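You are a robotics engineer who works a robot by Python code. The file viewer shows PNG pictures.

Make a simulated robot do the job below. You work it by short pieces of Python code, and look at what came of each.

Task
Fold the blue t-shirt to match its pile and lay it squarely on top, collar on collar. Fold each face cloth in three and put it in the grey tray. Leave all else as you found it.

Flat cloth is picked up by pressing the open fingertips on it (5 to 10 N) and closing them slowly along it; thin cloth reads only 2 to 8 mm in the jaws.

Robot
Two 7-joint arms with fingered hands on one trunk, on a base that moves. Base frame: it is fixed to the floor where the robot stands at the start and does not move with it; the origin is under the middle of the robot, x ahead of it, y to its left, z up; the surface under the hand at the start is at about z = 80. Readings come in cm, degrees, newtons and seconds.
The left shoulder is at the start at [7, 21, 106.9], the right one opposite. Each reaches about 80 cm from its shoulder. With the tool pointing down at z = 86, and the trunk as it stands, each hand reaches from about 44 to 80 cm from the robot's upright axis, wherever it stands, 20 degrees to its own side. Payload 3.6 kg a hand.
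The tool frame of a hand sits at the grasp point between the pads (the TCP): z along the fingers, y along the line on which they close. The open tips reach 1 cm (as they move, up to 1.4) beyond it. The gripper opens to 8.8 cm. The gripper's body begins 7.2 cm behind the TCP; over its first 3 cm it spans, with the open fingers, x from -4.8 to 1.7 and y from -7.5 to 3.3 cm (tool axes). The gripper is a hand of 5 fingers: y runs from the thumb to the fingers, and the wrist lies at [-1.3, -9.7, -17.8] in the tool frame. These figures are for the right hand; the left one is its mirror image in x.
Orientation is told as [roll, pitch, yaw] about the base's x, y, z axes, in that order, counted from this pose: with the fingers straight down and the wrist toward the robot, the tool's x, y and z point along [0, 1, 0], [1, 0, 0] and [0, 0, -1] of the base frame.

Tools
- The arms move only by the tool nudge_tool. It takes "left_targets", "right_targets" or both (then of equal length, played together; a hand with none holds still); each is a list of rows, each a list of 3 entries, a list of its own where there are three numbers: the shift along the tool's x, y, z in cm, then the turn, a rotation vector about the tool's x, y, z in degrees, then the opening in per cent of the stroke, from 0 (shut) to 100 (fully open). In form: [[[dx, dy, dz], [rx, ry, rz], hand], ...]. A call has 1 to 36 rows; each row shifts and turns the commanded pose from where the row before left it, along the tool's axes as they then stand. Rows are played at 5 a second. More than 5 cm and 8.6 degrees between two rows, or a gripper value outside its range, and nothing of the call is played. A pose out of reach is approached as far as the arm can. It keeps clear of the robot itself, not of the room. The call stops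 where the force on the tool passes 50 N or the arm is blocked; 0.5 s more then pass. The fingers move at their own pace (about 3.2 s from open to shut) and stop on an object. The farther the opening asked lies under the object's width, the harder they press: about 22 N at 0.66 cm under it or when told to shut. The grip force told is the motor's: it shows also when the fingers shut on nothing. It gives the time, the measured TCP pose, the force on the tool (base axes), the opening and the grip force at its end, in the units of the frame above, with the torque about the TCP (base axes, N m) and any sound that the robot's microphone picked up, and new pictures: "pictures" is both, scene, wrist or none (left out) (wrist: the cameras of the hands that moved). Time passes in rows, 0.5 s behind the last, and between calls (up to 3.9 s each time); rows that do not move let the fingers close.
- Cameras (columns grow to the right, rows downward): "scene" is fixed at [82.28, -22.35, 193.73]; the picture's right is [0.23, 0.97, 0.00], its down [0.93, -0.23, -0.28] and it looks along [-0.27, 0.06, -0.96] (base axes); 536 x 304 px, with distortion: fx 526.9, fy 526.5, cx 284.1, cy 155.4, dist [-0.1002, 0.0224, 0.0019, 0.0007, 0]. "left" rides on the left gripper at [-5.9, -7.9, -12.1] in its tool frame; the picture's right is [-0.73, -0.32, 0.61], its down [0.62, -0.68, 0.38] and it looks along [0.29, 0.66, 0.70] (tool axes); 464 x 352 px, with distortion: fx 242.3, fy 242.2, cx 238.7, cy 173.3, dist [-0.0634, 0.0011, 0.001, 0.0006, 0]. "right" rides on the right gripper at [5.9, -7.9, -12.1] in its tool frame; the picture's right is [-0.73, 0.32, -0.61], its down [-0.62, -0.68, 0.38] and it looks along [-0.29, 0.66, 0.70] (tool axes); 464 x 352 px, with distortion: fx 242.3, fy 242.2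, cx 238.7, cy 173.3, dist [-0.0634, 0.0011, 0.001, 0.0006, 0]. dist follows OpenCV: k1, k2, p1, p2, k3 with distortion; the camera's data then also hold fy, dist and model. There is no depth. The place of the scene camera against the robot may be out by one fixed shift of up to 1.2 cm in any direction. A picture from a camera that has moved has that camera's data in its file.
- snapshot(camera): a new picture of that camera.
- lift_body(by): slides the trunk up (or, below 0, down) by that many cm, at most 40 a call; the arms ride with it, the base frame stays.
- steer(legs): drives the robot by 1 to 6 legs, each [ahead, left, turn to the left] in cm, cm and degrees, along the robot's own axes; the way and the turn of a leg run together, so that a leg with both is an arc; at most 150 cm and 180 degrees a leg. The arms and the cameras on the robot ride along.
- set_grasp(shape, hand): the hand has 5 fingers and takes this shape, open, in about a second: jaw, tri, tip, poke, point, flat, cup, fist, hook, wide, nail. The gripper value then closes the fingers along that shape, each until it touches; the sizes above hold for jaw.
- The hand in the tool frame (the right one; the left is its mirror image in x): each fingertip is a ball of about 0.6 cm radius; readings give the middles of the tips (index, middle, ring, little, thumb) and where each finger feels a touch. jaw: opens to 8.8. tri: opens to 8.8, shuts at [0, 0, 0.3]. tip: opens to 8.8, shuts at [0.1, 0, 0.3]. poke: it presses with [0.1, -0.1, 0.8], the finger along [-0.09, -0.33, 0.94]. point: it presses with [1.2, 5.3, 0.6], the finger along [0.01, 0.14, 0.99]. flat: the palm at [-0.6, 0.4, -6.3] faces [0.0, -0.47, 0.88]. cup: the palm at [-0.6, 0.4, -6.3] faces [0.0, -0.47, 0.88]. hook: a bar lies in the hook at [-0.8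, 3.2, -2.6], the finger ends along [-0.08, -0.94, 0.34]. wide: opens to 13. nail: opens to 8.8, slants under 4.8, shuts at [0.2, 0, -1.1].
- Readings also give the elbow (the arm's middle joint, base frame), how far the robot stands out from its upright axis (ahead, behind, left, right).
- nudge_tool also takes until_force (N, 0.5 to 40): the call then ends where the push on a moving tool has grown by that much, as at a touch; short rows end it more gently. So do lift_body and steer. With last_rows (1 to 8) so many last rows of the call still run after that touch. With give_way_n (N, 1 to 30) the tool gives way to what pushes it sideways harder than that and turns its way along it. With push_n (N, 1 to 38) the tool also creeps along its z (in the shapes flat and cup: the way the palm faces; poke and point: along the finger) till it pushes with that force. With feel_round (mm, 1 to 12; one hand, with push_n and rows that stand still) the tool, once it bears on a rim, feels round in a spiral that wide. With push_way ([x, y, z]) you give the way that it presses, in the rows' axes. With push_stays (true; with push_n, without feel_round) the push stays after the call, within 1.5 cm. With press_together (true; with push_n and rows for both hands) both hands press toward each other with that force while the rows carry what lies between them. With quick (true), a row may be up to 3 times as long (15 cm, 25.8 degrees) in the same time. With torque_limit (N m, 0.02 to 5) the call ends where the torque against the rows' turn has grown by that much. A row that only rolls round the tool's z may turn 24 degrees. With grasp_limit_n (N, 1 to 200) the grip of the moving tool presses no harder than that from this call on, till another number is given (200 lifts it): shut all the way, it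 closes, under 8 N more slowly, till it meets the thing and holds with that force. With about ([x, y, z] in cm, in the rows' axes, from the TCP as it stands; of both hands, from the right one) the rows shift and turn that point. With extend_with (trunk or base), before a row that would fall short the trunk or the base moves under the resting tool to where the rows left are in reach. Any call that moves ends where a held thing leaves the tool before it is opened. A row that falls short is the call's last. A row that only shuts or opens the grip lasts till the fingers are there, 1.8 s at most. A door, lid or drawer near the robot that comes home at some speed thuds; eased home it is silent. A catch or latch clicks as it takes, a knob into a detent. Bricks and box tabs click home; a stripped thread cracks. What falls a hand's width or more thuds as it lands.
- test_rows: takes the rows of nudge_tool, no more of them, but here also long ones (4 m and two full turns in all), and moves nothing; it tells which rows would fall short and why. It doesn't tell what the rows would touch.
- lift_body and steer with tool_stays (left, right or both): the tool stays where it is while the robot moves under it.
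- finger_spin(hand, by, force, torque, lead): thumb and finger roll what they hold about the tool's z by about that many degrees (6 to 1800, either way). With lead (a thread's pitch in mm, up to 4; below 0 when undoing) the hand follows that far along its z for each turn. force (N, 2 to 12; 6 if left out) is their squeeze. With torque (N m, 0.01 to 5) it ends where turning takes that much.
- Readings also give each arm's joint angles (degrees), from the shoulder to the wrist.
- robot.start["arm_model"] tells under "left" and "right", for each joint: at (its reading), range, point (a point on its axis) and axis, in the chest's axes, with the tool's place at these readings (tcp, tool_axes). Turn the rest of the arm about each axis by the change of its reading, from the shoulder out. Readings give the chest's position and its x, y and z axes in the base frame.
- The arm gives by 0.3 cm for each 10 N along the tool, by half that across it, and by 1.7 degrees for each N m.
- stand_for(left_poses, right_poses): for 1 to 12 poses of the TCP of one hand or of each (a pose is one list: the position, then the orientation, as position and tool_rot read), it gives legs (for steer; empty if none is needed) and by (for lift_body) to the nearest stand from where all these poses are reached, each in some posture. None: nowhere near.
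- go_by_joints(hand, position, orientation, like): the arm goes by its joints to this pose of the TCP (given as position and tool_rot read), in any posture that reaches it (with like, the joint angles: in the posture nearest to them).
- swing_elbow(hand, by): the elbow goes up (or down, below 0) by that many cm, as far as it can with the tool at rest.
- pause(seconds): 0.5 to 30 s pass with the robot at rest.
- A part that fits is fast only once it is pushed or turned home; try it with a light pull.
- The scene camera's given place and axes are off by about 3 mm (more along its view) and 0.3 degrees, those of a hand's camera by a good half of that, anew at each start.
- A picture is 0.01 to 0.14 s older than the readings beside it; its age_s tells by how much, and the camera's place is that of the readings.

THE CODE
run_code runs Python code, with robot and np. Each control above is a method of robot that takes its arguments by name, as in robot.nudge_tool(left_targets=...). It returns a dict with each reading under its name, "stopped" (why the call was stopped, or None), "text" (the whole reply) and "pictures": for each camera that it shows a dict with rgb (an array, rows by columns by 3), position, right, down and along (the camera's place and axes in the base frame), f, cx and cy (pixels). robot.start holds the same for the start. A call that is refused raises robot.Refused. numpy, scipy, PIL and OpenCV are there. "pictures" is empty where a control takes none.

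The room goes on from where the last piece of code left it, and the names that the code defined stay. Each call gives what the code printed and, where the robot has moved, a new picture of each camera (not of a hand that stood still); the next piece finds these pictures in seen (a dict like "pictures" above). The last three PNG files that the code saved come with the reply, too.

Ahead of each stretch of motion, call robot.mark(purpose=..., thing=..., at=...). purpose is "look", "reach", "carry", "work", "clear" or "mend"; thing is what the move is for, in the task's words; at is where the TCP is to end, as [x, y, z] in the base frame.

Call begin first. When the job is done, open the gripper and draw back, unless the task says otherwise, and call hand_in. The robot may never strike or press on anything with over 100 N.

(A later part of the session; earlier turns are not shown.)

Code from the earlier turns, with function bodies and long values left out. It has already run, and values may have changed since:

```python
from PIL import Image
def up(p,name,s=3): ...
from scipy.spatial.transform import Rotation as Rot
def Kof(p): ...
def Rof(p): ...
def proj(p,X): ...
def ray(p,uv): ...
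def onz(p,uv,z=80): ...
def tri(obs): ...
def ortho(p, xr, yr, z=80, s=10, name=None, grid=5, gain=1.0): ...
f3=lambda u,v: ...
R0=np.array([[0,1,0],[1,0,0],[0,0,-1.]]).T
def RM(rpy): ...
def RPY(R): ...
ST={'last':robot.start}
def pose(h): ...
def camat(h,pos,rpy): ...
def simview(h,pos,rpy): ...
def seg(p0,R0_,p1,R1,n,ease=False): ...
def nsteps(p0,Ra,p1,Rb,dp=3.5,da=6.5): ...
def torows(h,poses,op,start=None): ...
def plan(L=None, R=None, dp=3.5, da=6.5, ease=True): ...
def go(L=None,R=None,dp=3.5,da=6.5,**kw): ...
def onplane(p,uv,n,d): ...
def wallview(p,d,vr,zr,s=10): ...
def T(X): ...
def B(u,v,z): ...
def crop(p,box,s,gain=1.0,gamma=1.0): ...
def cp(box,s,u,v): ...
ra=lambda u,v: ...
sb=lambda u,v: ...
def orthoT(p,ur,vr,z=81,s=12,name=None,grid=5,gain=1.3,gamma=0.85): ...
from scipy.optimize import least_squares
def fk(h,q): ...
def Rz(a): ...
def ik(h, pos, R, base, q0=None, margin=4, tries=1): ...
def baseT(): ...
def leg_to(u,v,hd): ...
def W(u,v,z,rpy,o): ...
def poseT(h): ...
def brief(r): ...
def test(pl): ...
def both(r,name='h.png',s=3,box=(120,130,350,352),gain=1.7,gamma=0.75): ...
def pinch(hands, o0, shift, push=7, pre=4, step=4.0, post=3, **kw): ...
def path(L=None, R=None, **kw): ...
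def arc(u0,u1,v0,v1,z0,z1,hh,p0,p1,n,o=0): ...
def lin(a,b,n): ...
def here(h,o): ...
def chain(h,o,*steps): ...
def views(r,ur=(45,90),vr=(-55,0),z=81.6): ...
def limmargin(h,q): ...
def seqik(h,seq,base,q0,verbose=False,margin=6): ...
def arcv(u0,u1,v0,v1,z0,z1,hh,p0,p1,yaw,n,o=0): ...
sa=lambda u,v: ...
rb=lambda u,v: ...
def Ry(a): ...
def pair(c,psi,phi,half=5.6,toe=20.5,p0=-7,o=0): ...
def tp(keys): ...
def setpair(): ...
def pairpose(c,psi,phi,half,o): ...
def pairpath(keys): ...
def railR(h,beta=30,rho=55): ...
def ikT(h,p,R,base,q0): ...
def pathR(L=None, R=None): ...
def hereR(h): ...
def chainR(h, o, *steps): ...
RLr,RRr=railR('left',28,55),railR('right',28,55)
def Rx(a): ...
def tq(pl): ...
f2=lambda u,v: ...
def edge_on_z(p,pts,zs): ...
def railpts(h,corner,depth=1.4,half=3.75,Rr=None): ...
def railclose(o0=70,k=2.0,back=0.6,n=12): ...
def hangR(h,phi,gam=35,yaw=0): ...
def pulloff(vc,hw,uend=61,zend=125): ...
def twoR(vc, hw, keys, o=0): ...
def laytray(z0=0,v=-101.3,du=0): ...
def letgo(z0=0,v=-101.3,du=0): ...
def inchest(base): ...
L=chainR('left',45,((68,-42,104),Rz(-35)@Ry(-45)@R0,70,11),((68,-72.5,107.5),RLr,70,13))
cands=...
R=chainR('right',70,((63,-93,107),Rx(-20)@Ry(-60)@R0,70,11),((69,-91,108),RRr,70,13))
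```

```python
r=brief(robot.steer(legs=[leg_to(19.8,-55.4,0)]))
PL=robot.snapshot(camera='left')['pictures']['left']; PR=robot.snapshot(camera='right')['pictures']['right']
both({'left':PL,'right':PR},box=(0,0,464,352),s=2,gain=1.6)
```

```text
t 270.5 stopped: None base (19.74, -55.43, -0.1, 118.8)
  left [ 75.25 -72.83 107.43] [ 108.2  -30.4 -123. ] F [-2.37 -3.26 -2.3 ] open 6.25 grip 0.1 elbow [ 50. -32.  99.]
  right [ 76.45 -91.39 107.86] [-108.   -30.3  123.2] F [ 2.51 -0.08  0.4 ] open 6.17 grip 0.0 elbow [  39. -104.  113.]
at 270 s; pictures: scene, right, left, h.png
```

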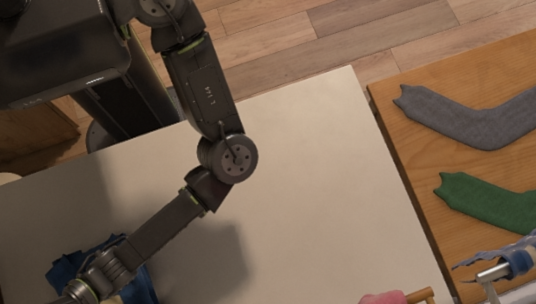

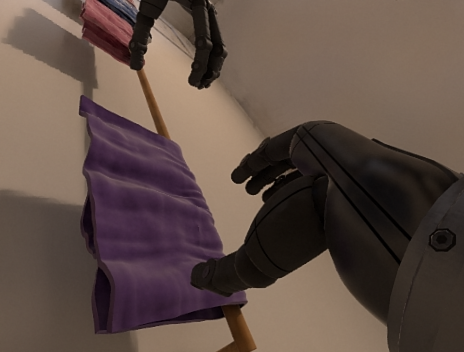

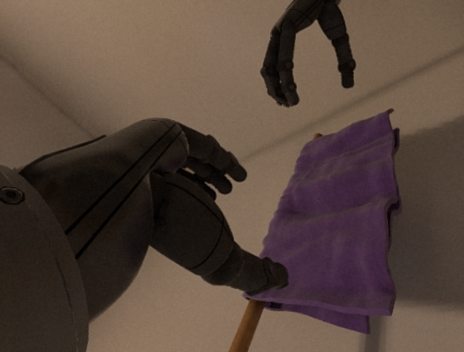

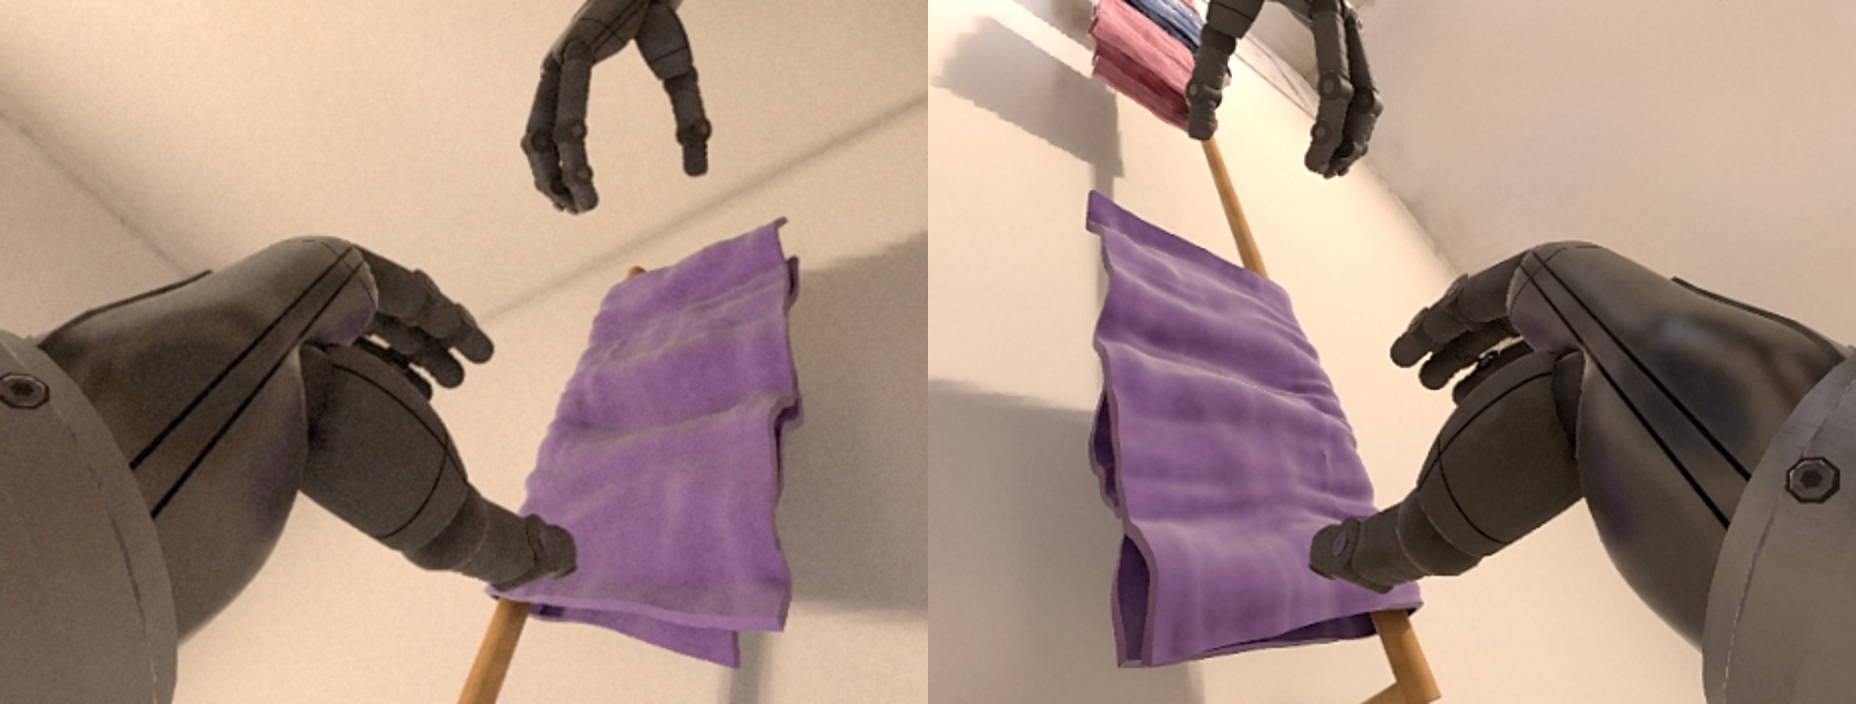

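```python
for nm,a,b in [('front left',(782,630),(162,191)),('front right',(785,219),(218,666))]:
    X,e=tri([(PL,f2(*a)),(PR,f2(*b))]); print(nm,T(X),e)
print('back left',T(onz(PL,[f2(738,667)],105.6)),'back right',T(onz(PR,[f2(192,667)],105.5)),T(onz(PR,[f2(192,667)],104.8)))
print(edge_on_z(PL,[(782,630),(787,590),(781,550),(774,510),(776,470)],[102.7]*5))
print(edge_on_z(PR,[(218,666),(223,620),(226,570),(212,540),(196,510)],[103.7]*5))
```

```text
front left [ 83.03 -71.23 102.24] [0.07, 0.07]
front right [ 83.92 -94.25 103.43] [0.03, 0.03]
back left [[ 87.45 -71.3  105.6 ]] back right [[ 89.63 -92.46 105.5 ]] [[ 88.17 -92.89 104.8 ]]
[[ 84.21 -71.64 102.7 ]
 [ 84.33 -72.93 102.7 ]
 [ 83.74 -73.96 102.7 ]
 [ 83.07 -75.   102.7 ]
 [ 83.   -76.49 102.7 ]]
[[ 84.37 -94.12 103.7 ]
 [ 83.76 -93.08 103.7 ]
 [ 83.23 -91.84 103.7 ]
 [ 83.79 -90.55 103.7 ]
 [ 84.58 -89.01 103.7 ]]
at 270 s; pictures: none, as the robot has not moved
```

```python
a,_=railpts('left',(83.2,-71.3,102.3),1.6); b,_=railpts('right',(83.8,-94.2,103.45),1.3)
L=chainR('left',70,(a[0],RLr,70,4),(a[1],RLr,70,3),(a[2],RLr,70,5)); R=chainR('right',70,(b[0],RRr,70,4),(b[1],RRr,70,3),(b[2],RRr,70,5))
if tq(pathR(L,R)):
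    r=brief(robot.nudge_tool(**pathR(L,R),pictures='both')); both(r,box=(0,0,464,352),s=2,gain=1.6); print(r['right_joint angles'])
```

```text
['right hand would fall short: row 3, 5, 7 (row 3: joint 5, 6, 7 at its end (1 is at the shoulder); short by 0.8 cm and 0.0 degrees; another posture of the arm reaches the ']
at 270 s; pictures: scene
```

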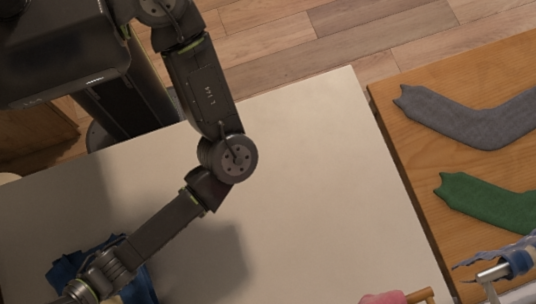

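```python
for be,ro in((23,55),(21,52),(18,50)):
    Rr_=railR('right',be,ro); b,_=railpts('right',(83.8,-94.2,103.45),1.4,Rr=Rr_)
    R=chainR('right',70,(b[0],Rr_,70,4),(b[1],Rr_,70,3),(b[2],Rr_,70,5),(b[2]-2*Rr_[:,1]+[-.6,0,0],Rr_,70,3))
    print(be,ro,tq(pathR(None,R)))
```

```text
['every row is in reach']
23 55 True
['every row is in reach']
21 52 True
['every row is in reach']
18 50 True
at 270 s; pictures: scene
```

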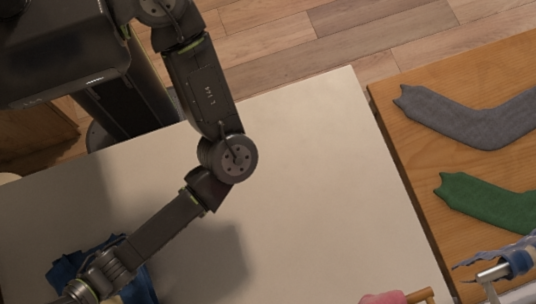

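```python
Rr_=railR('right',23,55); b,_=railpts('right',(83.8,-94.2,103.45),1.4,Rr=Rr_)
R=chainR('right',70,(b[0],Rr_,70,4),(b[1],Rr_,70,3),(b[2],Rr_,70,5))
if tq(pathR(L,R)):
    r=brief(robot.nudge_tool(**pathR(L,R),pictures='both')); both(r,box=(0,0,464,352),s=2,gain=1.6); print(r['right_joint angles'])
```

```text
['every row is in reach']
t 274.0 stopped: None base (19.74, -55.43, -0.1, 118.88)
  left [ 83.04 -76.25 106.31] [ 108.3  -30.4 -123. ] F [-2.14 -2.98 -3.  ] open 6.25 grip 0.1 elbow [ 54. -39. 105.]
  right [ 83.72 -89.19 107.63] [-105.2  -31.6  117.2] F [ 1.91 -0.92 -0.1 ] open 6.17 grip 0.2 elbow [  43. -100.  109.]
   left joints allow a turn about the tool's z of: [80.0, -30.0] | right joints allow a turn about the tool's z of: [30.0, -140.0]
[56.0, 57.0, -70.5, 59.5, -149.1, -70.0, 164.0]
at 274 s; pictures: scene, right, left, h.png
```

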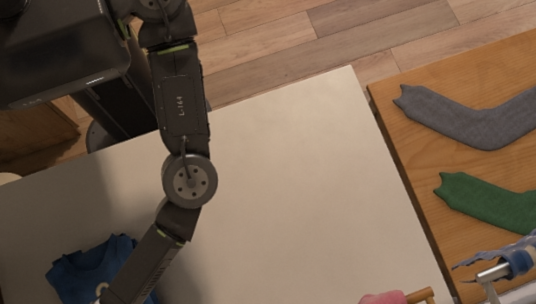

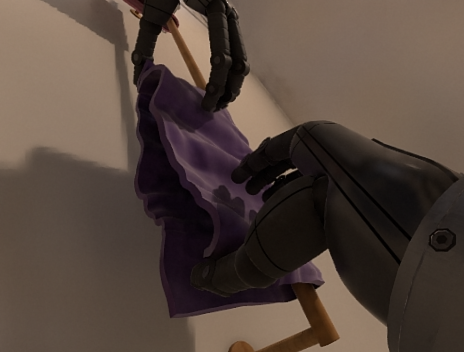

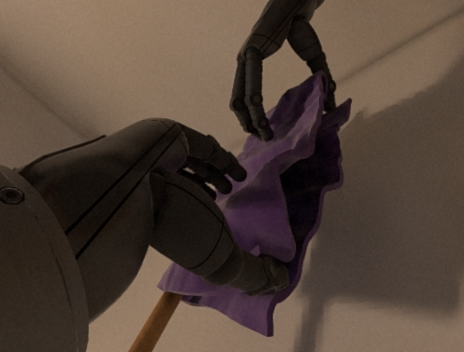

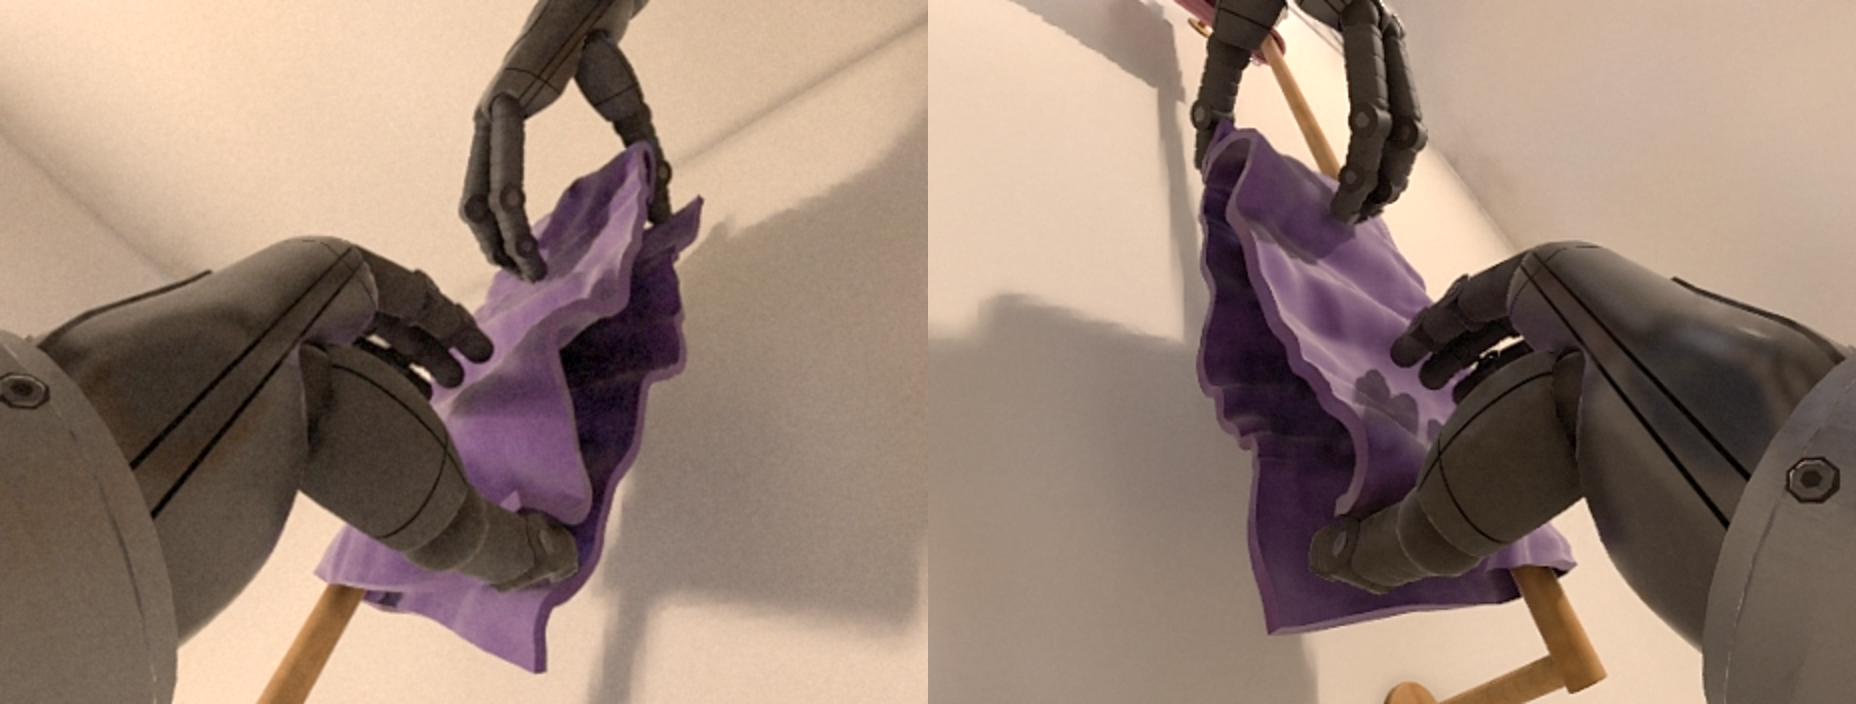

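```python
r=railclose(k=1.8); both(r,box=(0,0,464,352),s=2,gain=1.6); print(r['left_fingertips'],r['right_fingertips'])
```

```text
t 277.5 stopped: None base (19.74, -55.43, -0.1, 118.88)
  left [ 83.33 -74.96 105.46] [ 108.3  -30.4 -123.1] F [-1.5  -5.37 -2.1 ] open 0.42 grip 22.3 elbow [ 54. -39. 105.]
  right [ 83.79 -90.45 106.63] [-105.2  -31.6  117.3] F [2.03 1.99 0.6 ] open 0.34 grip 22.4 elbow [  44. -100.  109.]
   left joints allow a turn about the tool's z of: [80.0, -30.0] | right joints allow a turn about the tool's z of: [20.0, -140.0]
[[-1.14, 0.7, 0.25], [0.92, 0.89, 0.34], [2.25, 0.32, 0.14], [3.67, 0.33, -1.0], [-0.17, -0.42, 0.05]] [[0.36, 0.74, 0.31], [-0.97, 0.56, 0.22], [-2.3, 0.2, 0.04], [-3.63, 0.33, -1.05], [0.07, -0.38, 0.03]]
at 278 s; pictures: scene, right, left, h.png
```

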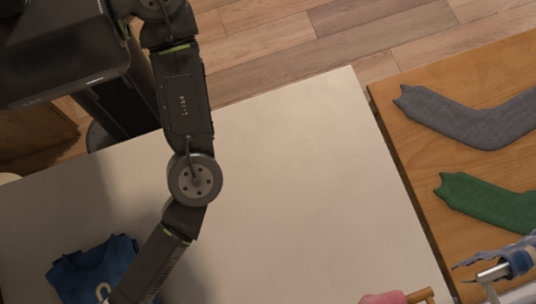

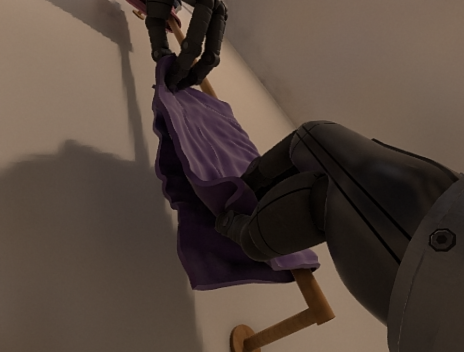

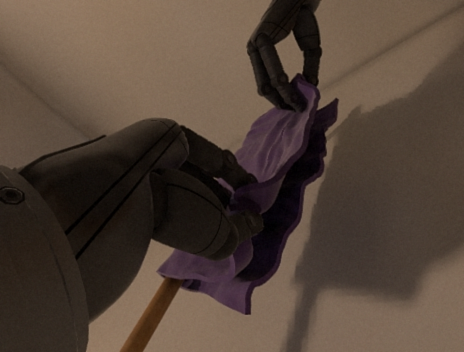

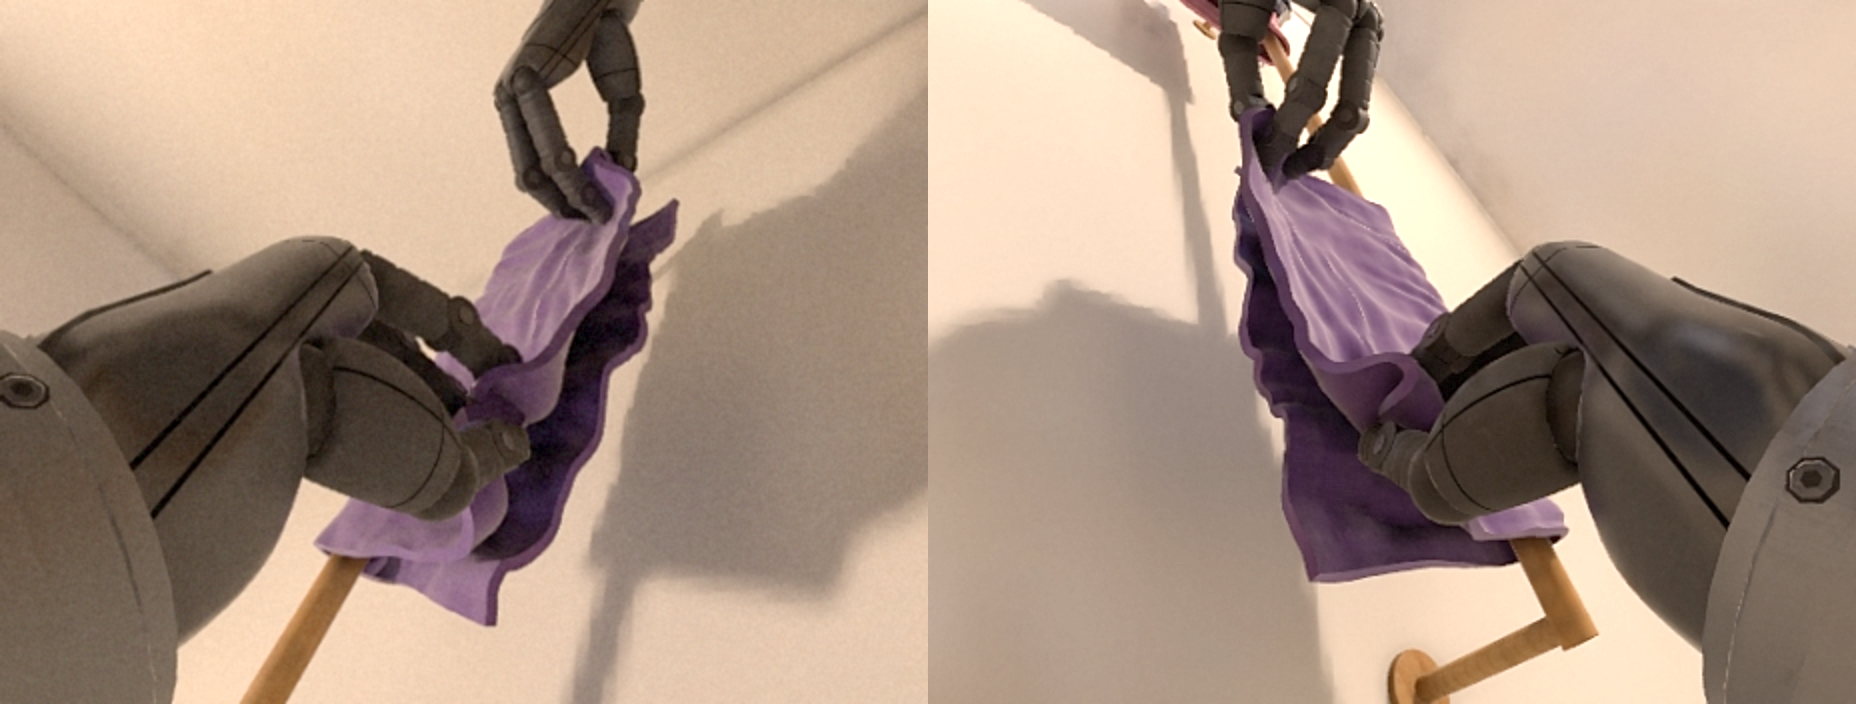

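```python
W_={}
for h,s in(('left',1),('right',-1)):
    v=-82.7+s*7.6
    W_[h]=chainR(h,0,((77,v,110.5),hangR(h,-100,38),0,9),((71.5,v,118),hangR(h,-68,36),0,7),((68,v,124),hangR(h,-35,32),0,7))
L,R=W_['left'],W_['right']
robot.mark(purpose='carry',thing='purple face cloth',at=list(B(52,-28,107)))
if tq(pathR(L,R)):
    r=brief(robot.nudge_tool(**pathR(L,R),pictures='both'))
    if r['stopped'] is None: r=brief(robot.steer(legs=[leg_to(12.4,-54.6,0)]))
    PL=robot.snapshot(camera='left')['pictures']['left']; PR=robot.snapshot(camera='right')['pictures']['right']
    both({'left':PL,'right':PR},box=(0,0,464,352),s=2,gain=1.6); print(r['left_joint angles'],r['right_joint angles'])
```

```text
['right hand would fall short: row 4, 5, 6, 7, 8, 9 (row 4: joint 6, 7 at its end (1 is at the shoulder); short by 0.6 cm and 5.0 degrees; another posture of the arm reache']
at 278 s; pictures: scene
```

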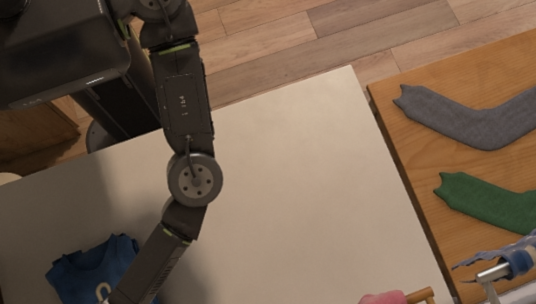

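```python
v=-82.7-7.6
for m1,m2 in [(hangR('right',-95,22),hangR('right',-62,24)),(Rx(-25)@Ry(-92)@R0,hangR('right',-60,18)),(Rx(-35)@Ry(-88)@R0,hangR('right',-55,15))]:
    R=chainR('right',0,((77,v,110.5),m1,0,9),((71.5,v,118),m2,0,7),((68,v,124),hangR('right',-35,32),0,7))
    if tq(pathR(L,R)):
        r=brief(robot.nudge_tool(**pathR(L,R)))
        if r['stopped'] is None: r=brief(robot.steer(legs=[leg_to(12.4,-54.6,0)]))
        PL=robot.snapshot(camera='left')['pictures']['left']; PR=robot.snapshot(camera='right')['pictures']['right']
        both({'left':PL,'right':PR},box=(0,0,464,352),s=2,gain=1.6); print(r['left_joint angles'],r['right_joint angles']); break
```

```text
['right hand would fall short: row 8, 9 (row 8: joint 6, 7 at its end (1 is at the shoulder); short by 0.9 cm and 6.0 degrees; another posture of the arm reaches the last p']
['every row is in reach']
t 284.4 stopped: None base (19.74, -55.43, -0.1, 118.8)
  left [ 67.9  -75.05 123.99] [-31.7 -35.   -0.1] F [-0.43 -1.16 -2.3 ] open 0.0 grip 22.1 elbow [ 56. -35. 129.]
  right [ 67.96 -90.32 124.02] [ 32.4 -35.2  -0.2] F [ 0.99  0.8  -0.9 ] open 0.02 grip 21.9 elbow [  22. -104.  130.]
   left joints allow a turn about the tool's z of: [170.0, -70.0] | right joints allow a turn about the tool's z of: [40.0, -80.0]
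t 286.3 stopped: None base (12.34, -54.13, 0.3, 118.81)
  left [ 60.67 -74.11 123.93] [-31.7 -35.   -0. ] F [-0.75 -1.33 -1.8 ] open 0.0 grip 22.2 elbow [ 48. -35. 129.]
  right [ 60.72 -89.38 123.98] [ 32.4 -35.1   0. ] F [ 0.63  0.23 -0.6 ] open 0.02 grip 22.1 elbow [  15. -103.  130.]
[108.0, 2.8, -84.0, 105.9, 31.7, -79.3, 112.3] [32.9, 115.8, -27.5, 116.2, -13.6, 16.0, 151.1]
at 287 s; pictures: scene, right, left, h.png
```

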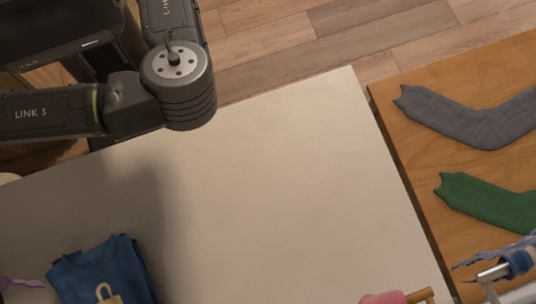

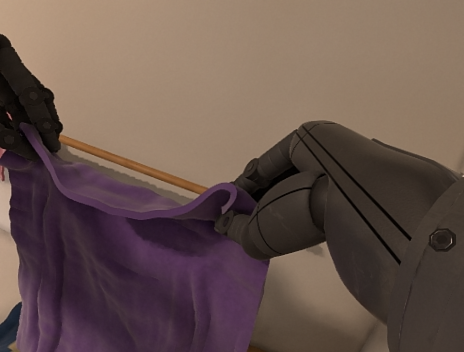

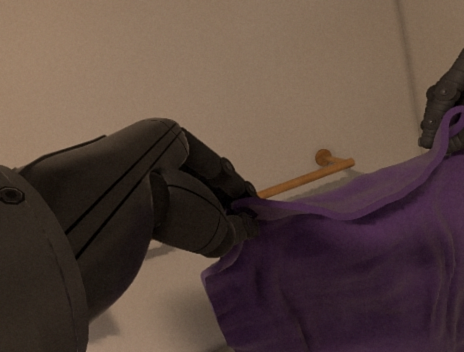

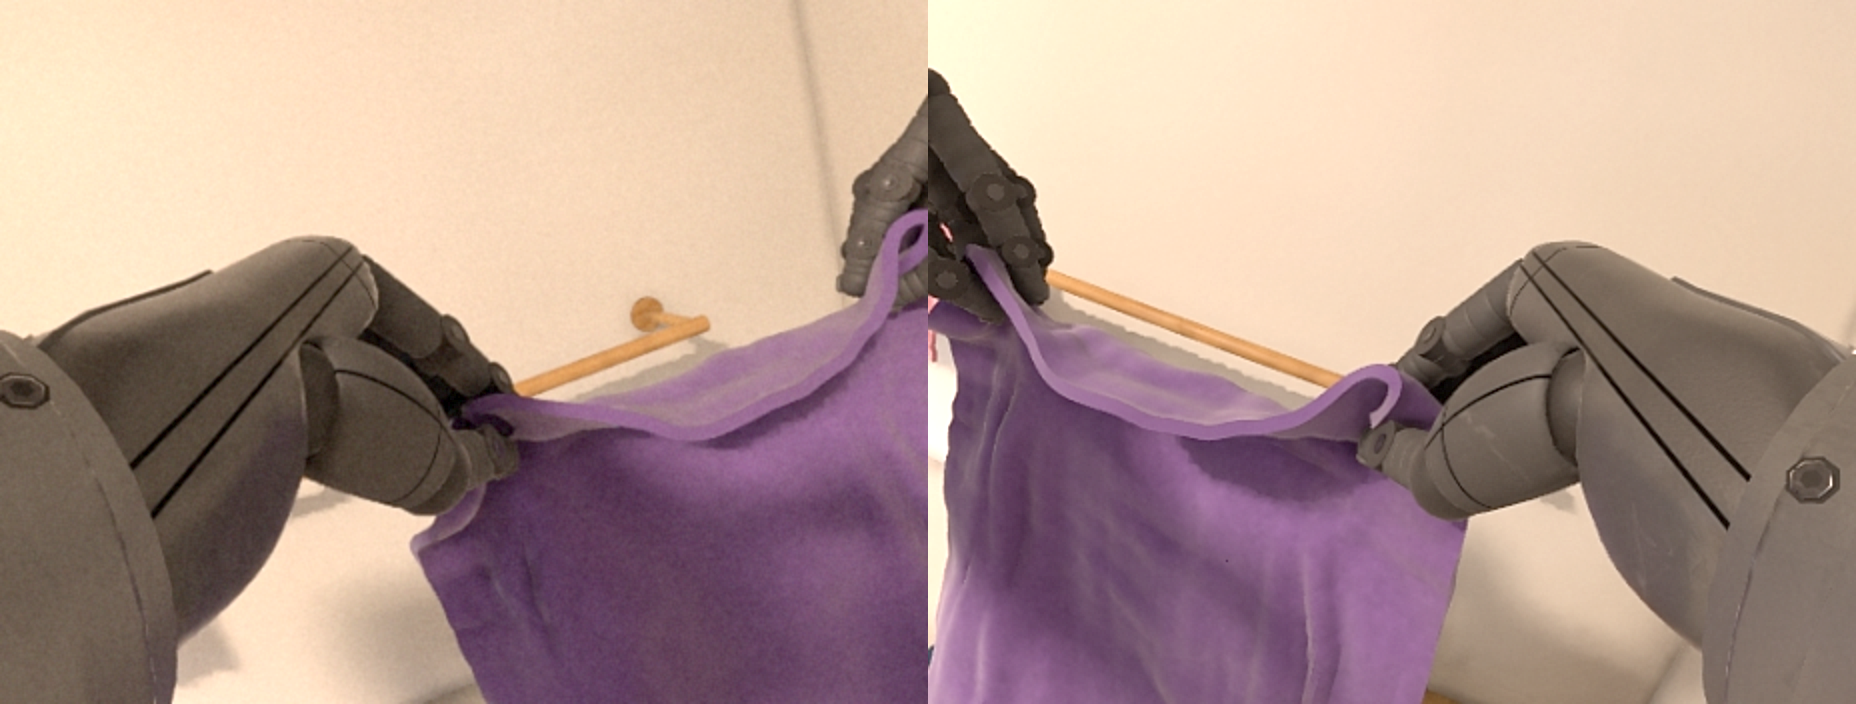

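```python
s=robot.snapshot(camera='scene')
print(s.keys())
print(poseT('left'),poseT('right'),baseT())
```

```text
dict_keys(['stopped', 'text', 'taken', 'pictures'])
(array([ 60.67, -74.11, 123.93]), array([-31.7, -35. ,  -0. ])) (array([ 60.72, -89.38, 123.98]), array([ 32.4, -35.1,   0. ])) (12.34, -54.13, 0.3, 118.81)
at 291 s; pictures: none, as the robot has not moved
```

```python
p=s['pictures']['scene']
Image.fromarray(crop(p,(0,0,536,304),3,1.2,0.85)).save('s.png')
sl=robot.snapshot(camera='left')['pictures']; sr=robot.snapshot(camera='right')['pictures']
both({**sl,**sr},box=(0,0,464,352),s=2,gain=1.4)
```

```text
at 292 s; pictures: s.png, h.png
```

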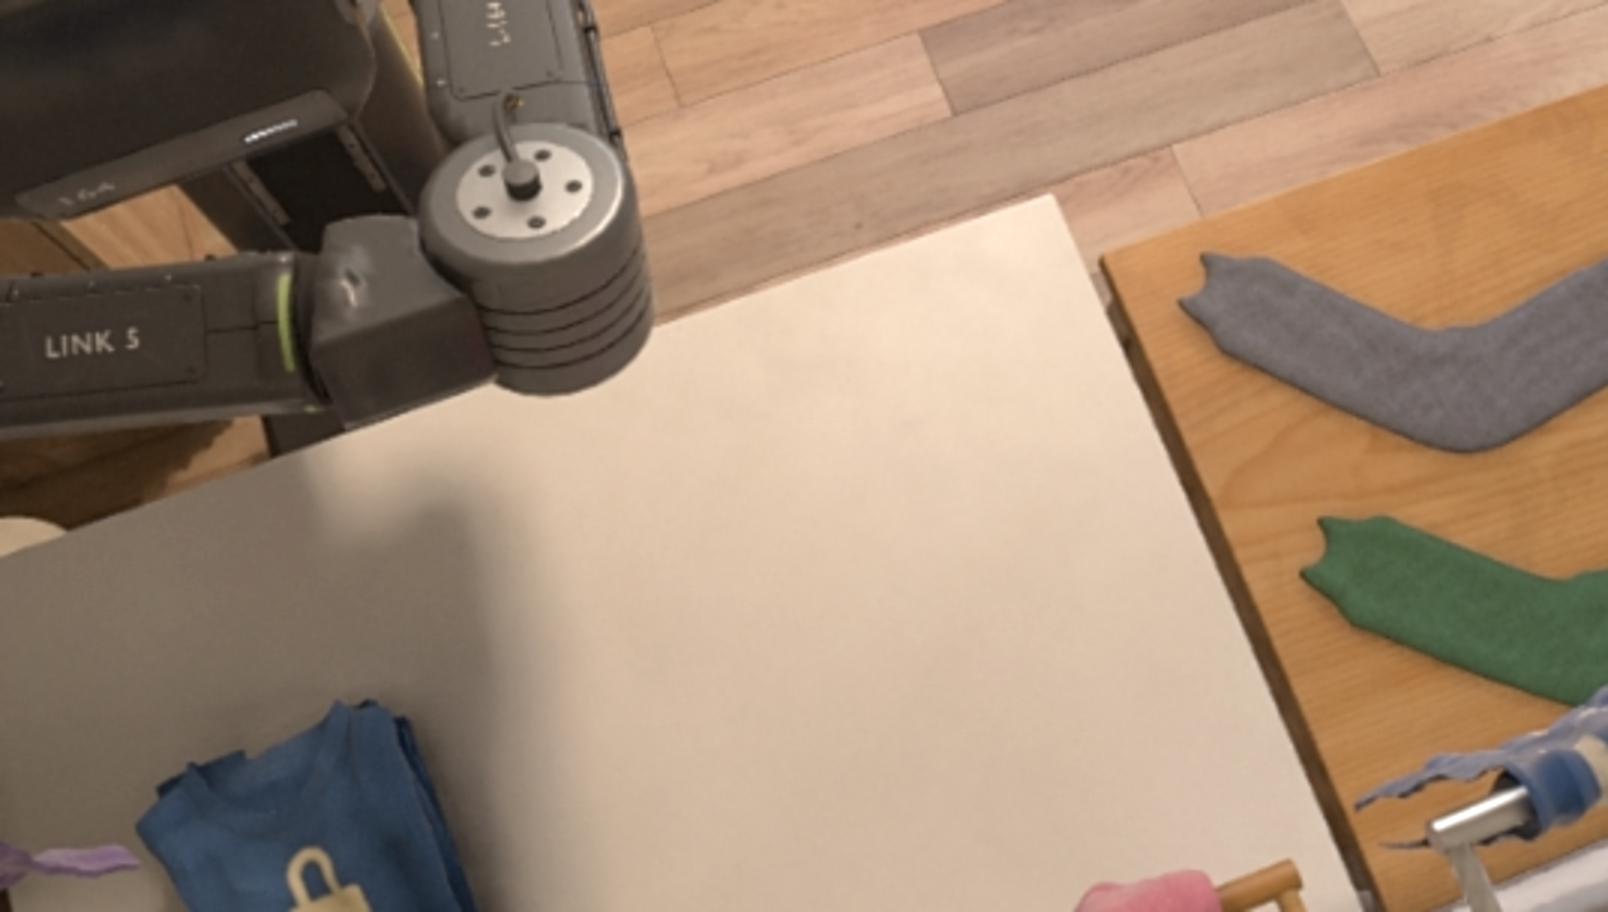

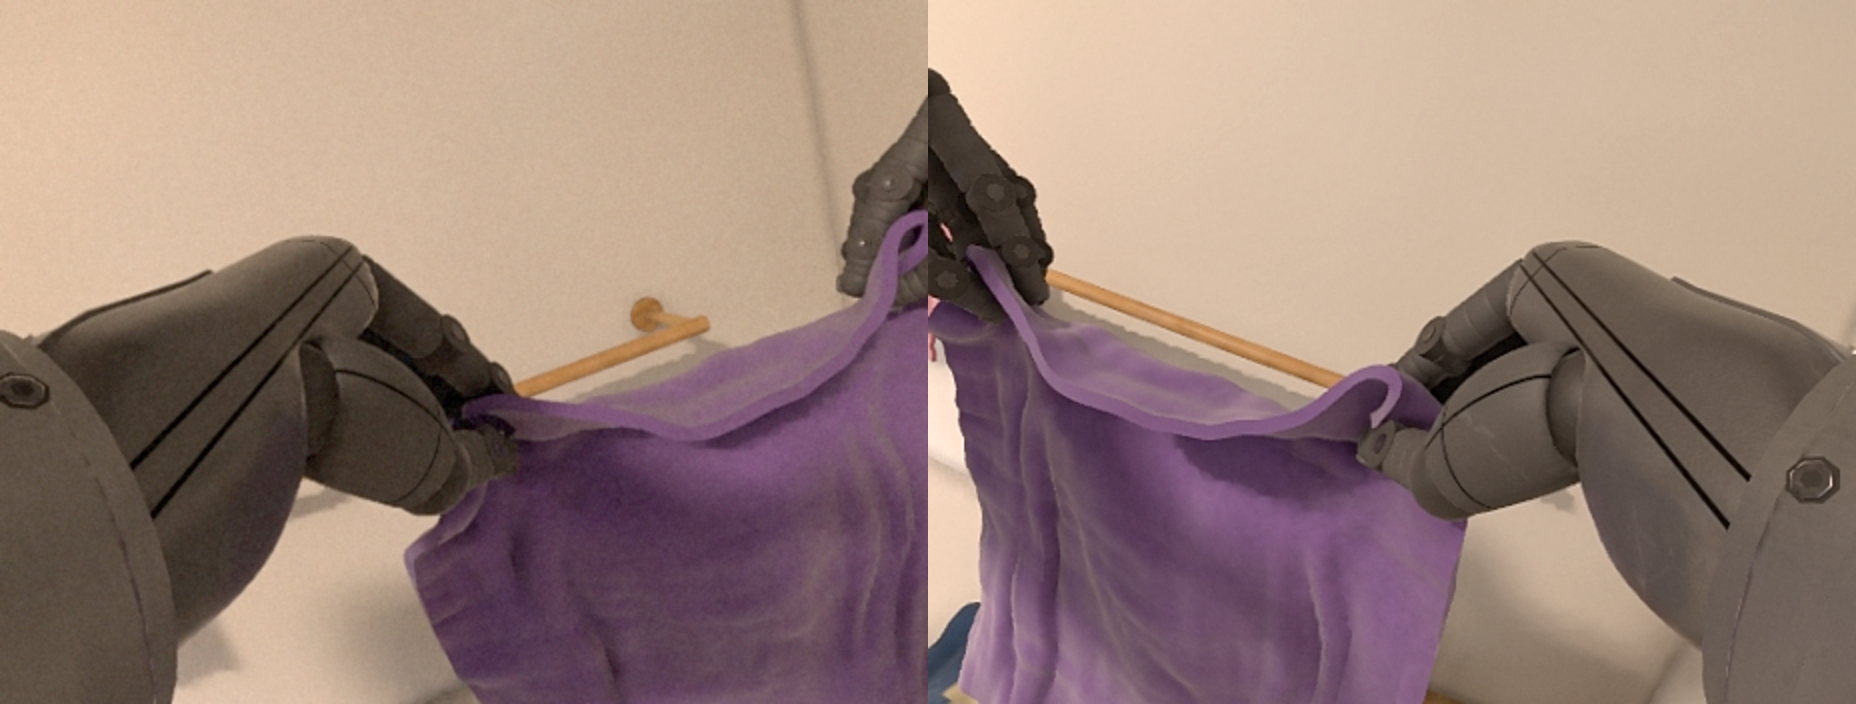

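```python
keys=[(58,122,-26,32,0,6,-62,8.0),(53.5,116,-15,32,0,8,-39,8.1),(51.5,107.3,-8,30,0,5),(55.5,103,-5,30,0,4),(67,93.7,0,30,0,7)]
L,R=twoR(-36,8.1,keys)
pl=pathR(L,R); print(len(L)); tq(pl)
print(max(np.linalg.norm(x[0]) for x in pl['left_targets']))
```

```text
30
['right hand would fall short: row 13, 14, 15, 16, 17, 18, 19, 24, 25, 26, 27, 28, 29, 30 (row 13: joint 1, 2 at its end (1 is at the shoulder); short by 2.0 cm and 1.0 deg']
3.6389194302704753
at 292 s; pictures: scene
```

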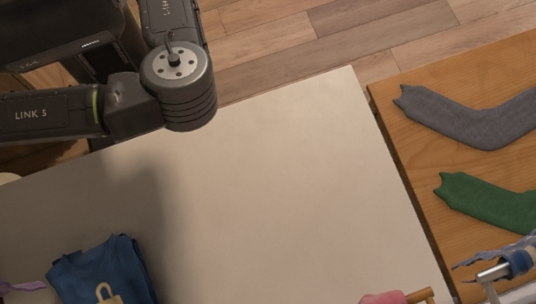

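```python
am=robot.start['arm_model']
for h in ('left','right'):
    print(h, am[h] if not isinstance(am[h],dict) else {k:v for k,v in am[h].items()})
r=ST['last']
print([k for k in r.keys()])
print(r['left_joints'] if 'left_joints' in r else None, r['right_joints'] if 'right_joints' in r else None)
print(T(r['right_elbow']),T(r['left_elbow']))
print(robot.test_rows(**pl)['text'])
```

```text
left {'at': [136.76, 14.8, -116.89, 83.02, 103.22, -67.34, 63.37], 'range': [[-66.0, 170.0], [-23.0, 147.0], [-147.0, 147.0], [2.0, 144.0], [-164.0, 164.0], [-81.0, 81.0], [-172.0, 172.0]], 'point': [[6.74, 14.37, 0.01], [6.74, 21.16, 0.0], [12.81, 23.52, 6.5], [28.41, 26.52, 21.24], [35.39, 19.87, 22.82], [46.54, 3.54, 21.73], [49.86, 3.53, 17.36]], 'axis': [[0.0, -1.0, 0.0013], [-0.7302, 0.0009, 0.6832], [-0.6606, -0.2563, -0.7057], [0.5723, 0.4364, -0.6943], [-0.5626, 0.8249, 0.0547], [-0.7116, -0.4495, -0.5399], [-0.6051, 0.0016, 0.7962]], 'slides': [False, False, False, False, False, False, False], 'tcp': [56.3, 2.24, 3.99], 'tool_axes': [[-0.0002, 1.0, -0.0022], [1.0, 0.0003, 0.0041], [0.0041, -0.0022, -1.0]]}
right {'at': [119.09, 81.34, -109.5, 126.79, 71.69, -69.09, 48.96], 'range': [[-66.0, 170.0], [-23.0, 147.0], [-147.0, 147.0], [2.0, 144.0], [-164.0, 164.0], [-81.0, 81.0], [-172.0, 172.0]], 'point': [[6.74, -14.1, 0.05], [6.74, -20.9, 0.06], [7.95, -29.99, 0.75], [13.61, -50.81, 2.83], [22.17, -46.28, 4.09], [36.09, -32.31, 5.8], [39.43, -32.31, 1.42]], 'axis': [[0.0, -1.0, 0.0013], [0.4883, -0.0011, -0.8727], [0.1314, -0.9885, 0.0748], [-0.1723, 0.0515, 0.9837], [0.7031, 0.7058, 0.0862], [0.6008, -0.6546, 0.4588], [0.6062, -0.0011, -0.7953]], 'slides': [False, False, False, False, False, False, False], 'tcp': [45.88, -31.08, -11.94], 'tool_axes': [[-0.0015, 1.0, -0.0025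], [1.0, 0.0015, 0.0055], [0.0055, -0.0025, -1.0]]}
['stopped', 'text', 'clock', 'left_position', 'left_tool_rot', 'left_contact_force', 'left_torque', 'left_opening', 'left_grasp_force', 'left_shape', 'left_fingertips', 'left_joint angles', 'left_elbow', 'right_position', 'right_tool_rot', 'right_contact_force', 'right_torque', 'right_opening', 'right_grasp_force', 'right_shape', 'right_fingertips', 'right_joint angles', 'right_elbow', 'trunk travel left (down, up)', 'robot x, y, heading', 'stands out', 'chest position', 'chest axes', 'pictures']
None None
[  15.14 -103.49  130.4 ] [ 48.5  -34.53 128.6 ]
right hand would fall short: row 13, 14, 15, 16, 17, 18, 19, 24, 25, 26, 27, 28, 29, 30 (row 13: joint 1, 2 at its end (1 is at the shoulder); short by 2.0 cm and 1.0 degrees; another posture of the arm reaches the last pose; with extend_with the robot looks for a place from which the rows are in reach)
left fingertips at the last pose, as now bent (base frame): [[70.2, -21.1, 93.7], [70.6, -19.9, 92.8], [69.2, -18.4, 92.6], [69.3, -16.8, 92.8], [69.2, -20.2, 93.5]]
right fingertips at the last pose, as now bent (base frame): [[71.9, -35.7, 93.6], [72.0, -37.0, 93.0], [71.6, -38.5, 92.4], [72.0, -40.1, 92.7], [71.2, -36.4, 93.6]]
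at 292 s; pictures: scene
```

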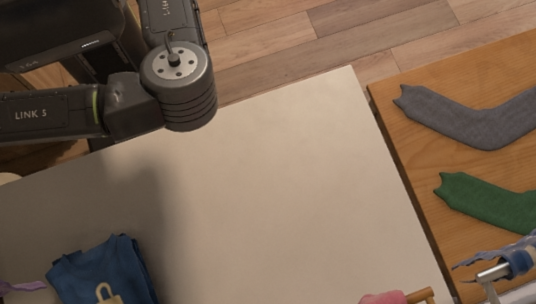

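```python
print(r['right_joint angles'],r['left_joint angles'],r['trunk travel left (down, up)'])
def tq2(pl):
    t=robot.test_rows(**pl)['text']; x=t.split('\n')[0]; return x[:230]
for nm,keys in {
 'out':[(66,121,-26,32,0,6,-64,8.0),(60,116,-15,32,0,8,-39,8.1),(51.5,107.3,-8,30,0,5),(55.5,103,-5,30,0,4),(67,93.7,0,30,0,7)],
 'low':[(60,116,-20,32,0,6,-72,8.0),(55,114.5,-12,32,0,10,-39,8.1),(51.5,107.3,-8,30,0,4),(55.5,103,-5,30,0,4),(67,93.7,0,30,0,7)],
 'toe':[(60,118,-30,18,0,6,-68,8.0),(55,115,-20,22,0,9,-39,8.1),(51.5,107.3,-8,26,0,5),(55.5,103,-5,30,0,4),(67,93.7,0,30,0,7)],
 'pit':[(60,118,-48,25,0,6,-68,8.0),(55,115,-30,28,0,9,-39,8.1),(51.5,107.3,-12,30,0,5),(55.5,103,-5,30,0,4),(67,93.7,0,30,0,7)],
}.items():
    L,R=twoR(-36,8.1,keys); print(nm,tq2(pathR(L,R)))
```

```text
[32.9, 115.8, -27.5, 116.2, -13.6, 16.0, 151.1] [108.0, 2.8, -84.0, 105.9, 31.7, -79.3, 112.3] [-72.4, 21.6]
out right hand would fall short: row 13, 14, 15, 16, 17, 18, 19, 21, 22, 23, 24, 25, 26, 27, 28, 29, 30 (row 13: joint 1, 2 at its end (1 is at the shoulder); short by 1.9 cm and 1.0 degrees; another posture of the arm reaches the las
low right hand would fall short: row 15, 16, 17, 18, 19, 20, 23, 25, 26, 27, 28, 29, 30, 31 (row 15: joint 1, 2 at its end (1 is at the shoulder); short by 1.4 cm and 0.0 degrees; another posture of the arm reaches the last pose; with
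toe right hand would fall short: row 13, 14, 15, 16, 17, 18, 26, 27, 28, 29, 30, 31 (row 13: joint 1, 2, 6 at its end (1 is at the shoulder); short by 2.3 cm and 1.0 degrees; another posture of the arm reaches the last pose; with exte
pit left hand would fall short: row 9, 10, 11, 12, 13, 14, 15, 16, 17, 18 (row 9: joint 4 at its end (1 is at the shoulder); short by 2.0 cm and 1.0 degrees; another posture of the arm reaches the last pose; with extend_with the robot
at 292 s; pictures: scene
```

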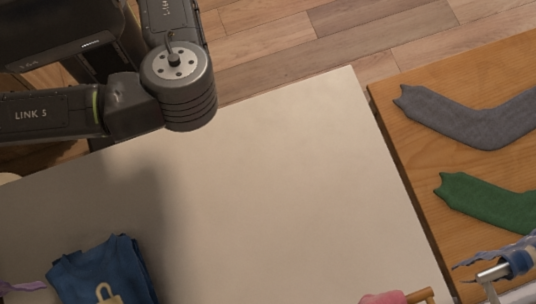

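```python
def swivel(h,pos,R,base,q0,dz=-1.0,n=30):
    Rb=Rz(base[2]); p=Rb.T@(np.array(pos,float)-[base[0],base[1],base[3]]); Rt=Rb.T@R
    q=np.array(q0,float); out=[]
    z0=fk(h,q)[2][3][2]
    for i in range(1,n+1):
        s=q.copy()
        def f(q):
            a,Q,P=fk(h,q); return np.r_[a-p,20*Rot.from_matrix(Q@Rt.T).as_rotvec(),P[3][2]-(z0+dz*i),0.001*(q-s)]
        o=least_squares(f,s,max_nfev=100); q=o.x
        el=Rb@fk(h,q)[2][3]+[base[0],base[1],base[3]]
        print(i,np.linalg.norm(o.fun[:7]).round(2),q.round(0),el.round(1))
p,Rr=hereR('right'); swivel('right',p,Rr,baseT(),r['right_joint angles'],-1.5,16)
```

```text
1 0.0 [ 34. 112. -28. 114. -23.  18. 159.] [  15.6 -103.9  129. ]
2 0.0 [ 38. 110. -29. 114. -34.  19. 168.] [  15.7 -104.4  127.5]
3 0.0 [ 44. 107. -32. 114. -43.  21. 176.] [  16.  -104.8  126. ]
4 0.0 [ 50. 104. -36. 114. -51.  24. 182.] [  16.3 -105.2  124.5]
5 0.0 [ 59. 102. -43. 114. -57.  26. 186.] [  16.7 -105.4  123. ]
6 0.0 [ 72. 100. -53. 114. -62.  29. 190.] [  17.2 -105.6  121.5]
7 0.0 [ 90.  98. -68. 114. -66.  32. 193.] [  17.7 -105.8  120. ]
8 0.0 [113.  97. -90. 114. -70.  35. 195.] [  18.3 -105.8  118.5]
9 0.0 [ 138.   98. -111.  114.  -74.   39.  197.] [  19.  -105.8  117. ]
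10 0.0 [ 157.  100. -128.  114.  -77.   42.  198.] [  19.9 -105.6  115.5]
11 0.0 [ 170.  102. -139.  114.  -80.   46.  199.] [  20.8 -105.4  114. ]
12 0.0 [ 180.  105. -146.  114.  -83.   50.  200.] [  21.8 -105.   112.5]
13 0.0 [ 187.  108. -150.  114.  -86.   54.  201.] [  22.9 -104.6  111. ]
14 0.0 [ 193.  112. -152.  114.  -88.   58.  201.] [  24.2 -103.9  109.5]
15 0.0 [ 198.  116. -154.  114.  -91.   63.  201.] [  25.7 -103.1  108. ]
16 0.0 [ 203.  121. -154.  114.  -94.   68.  201.] [  27.4 -102.   106.5]
at 292 s; pictures: none, as the robot has not moved
```

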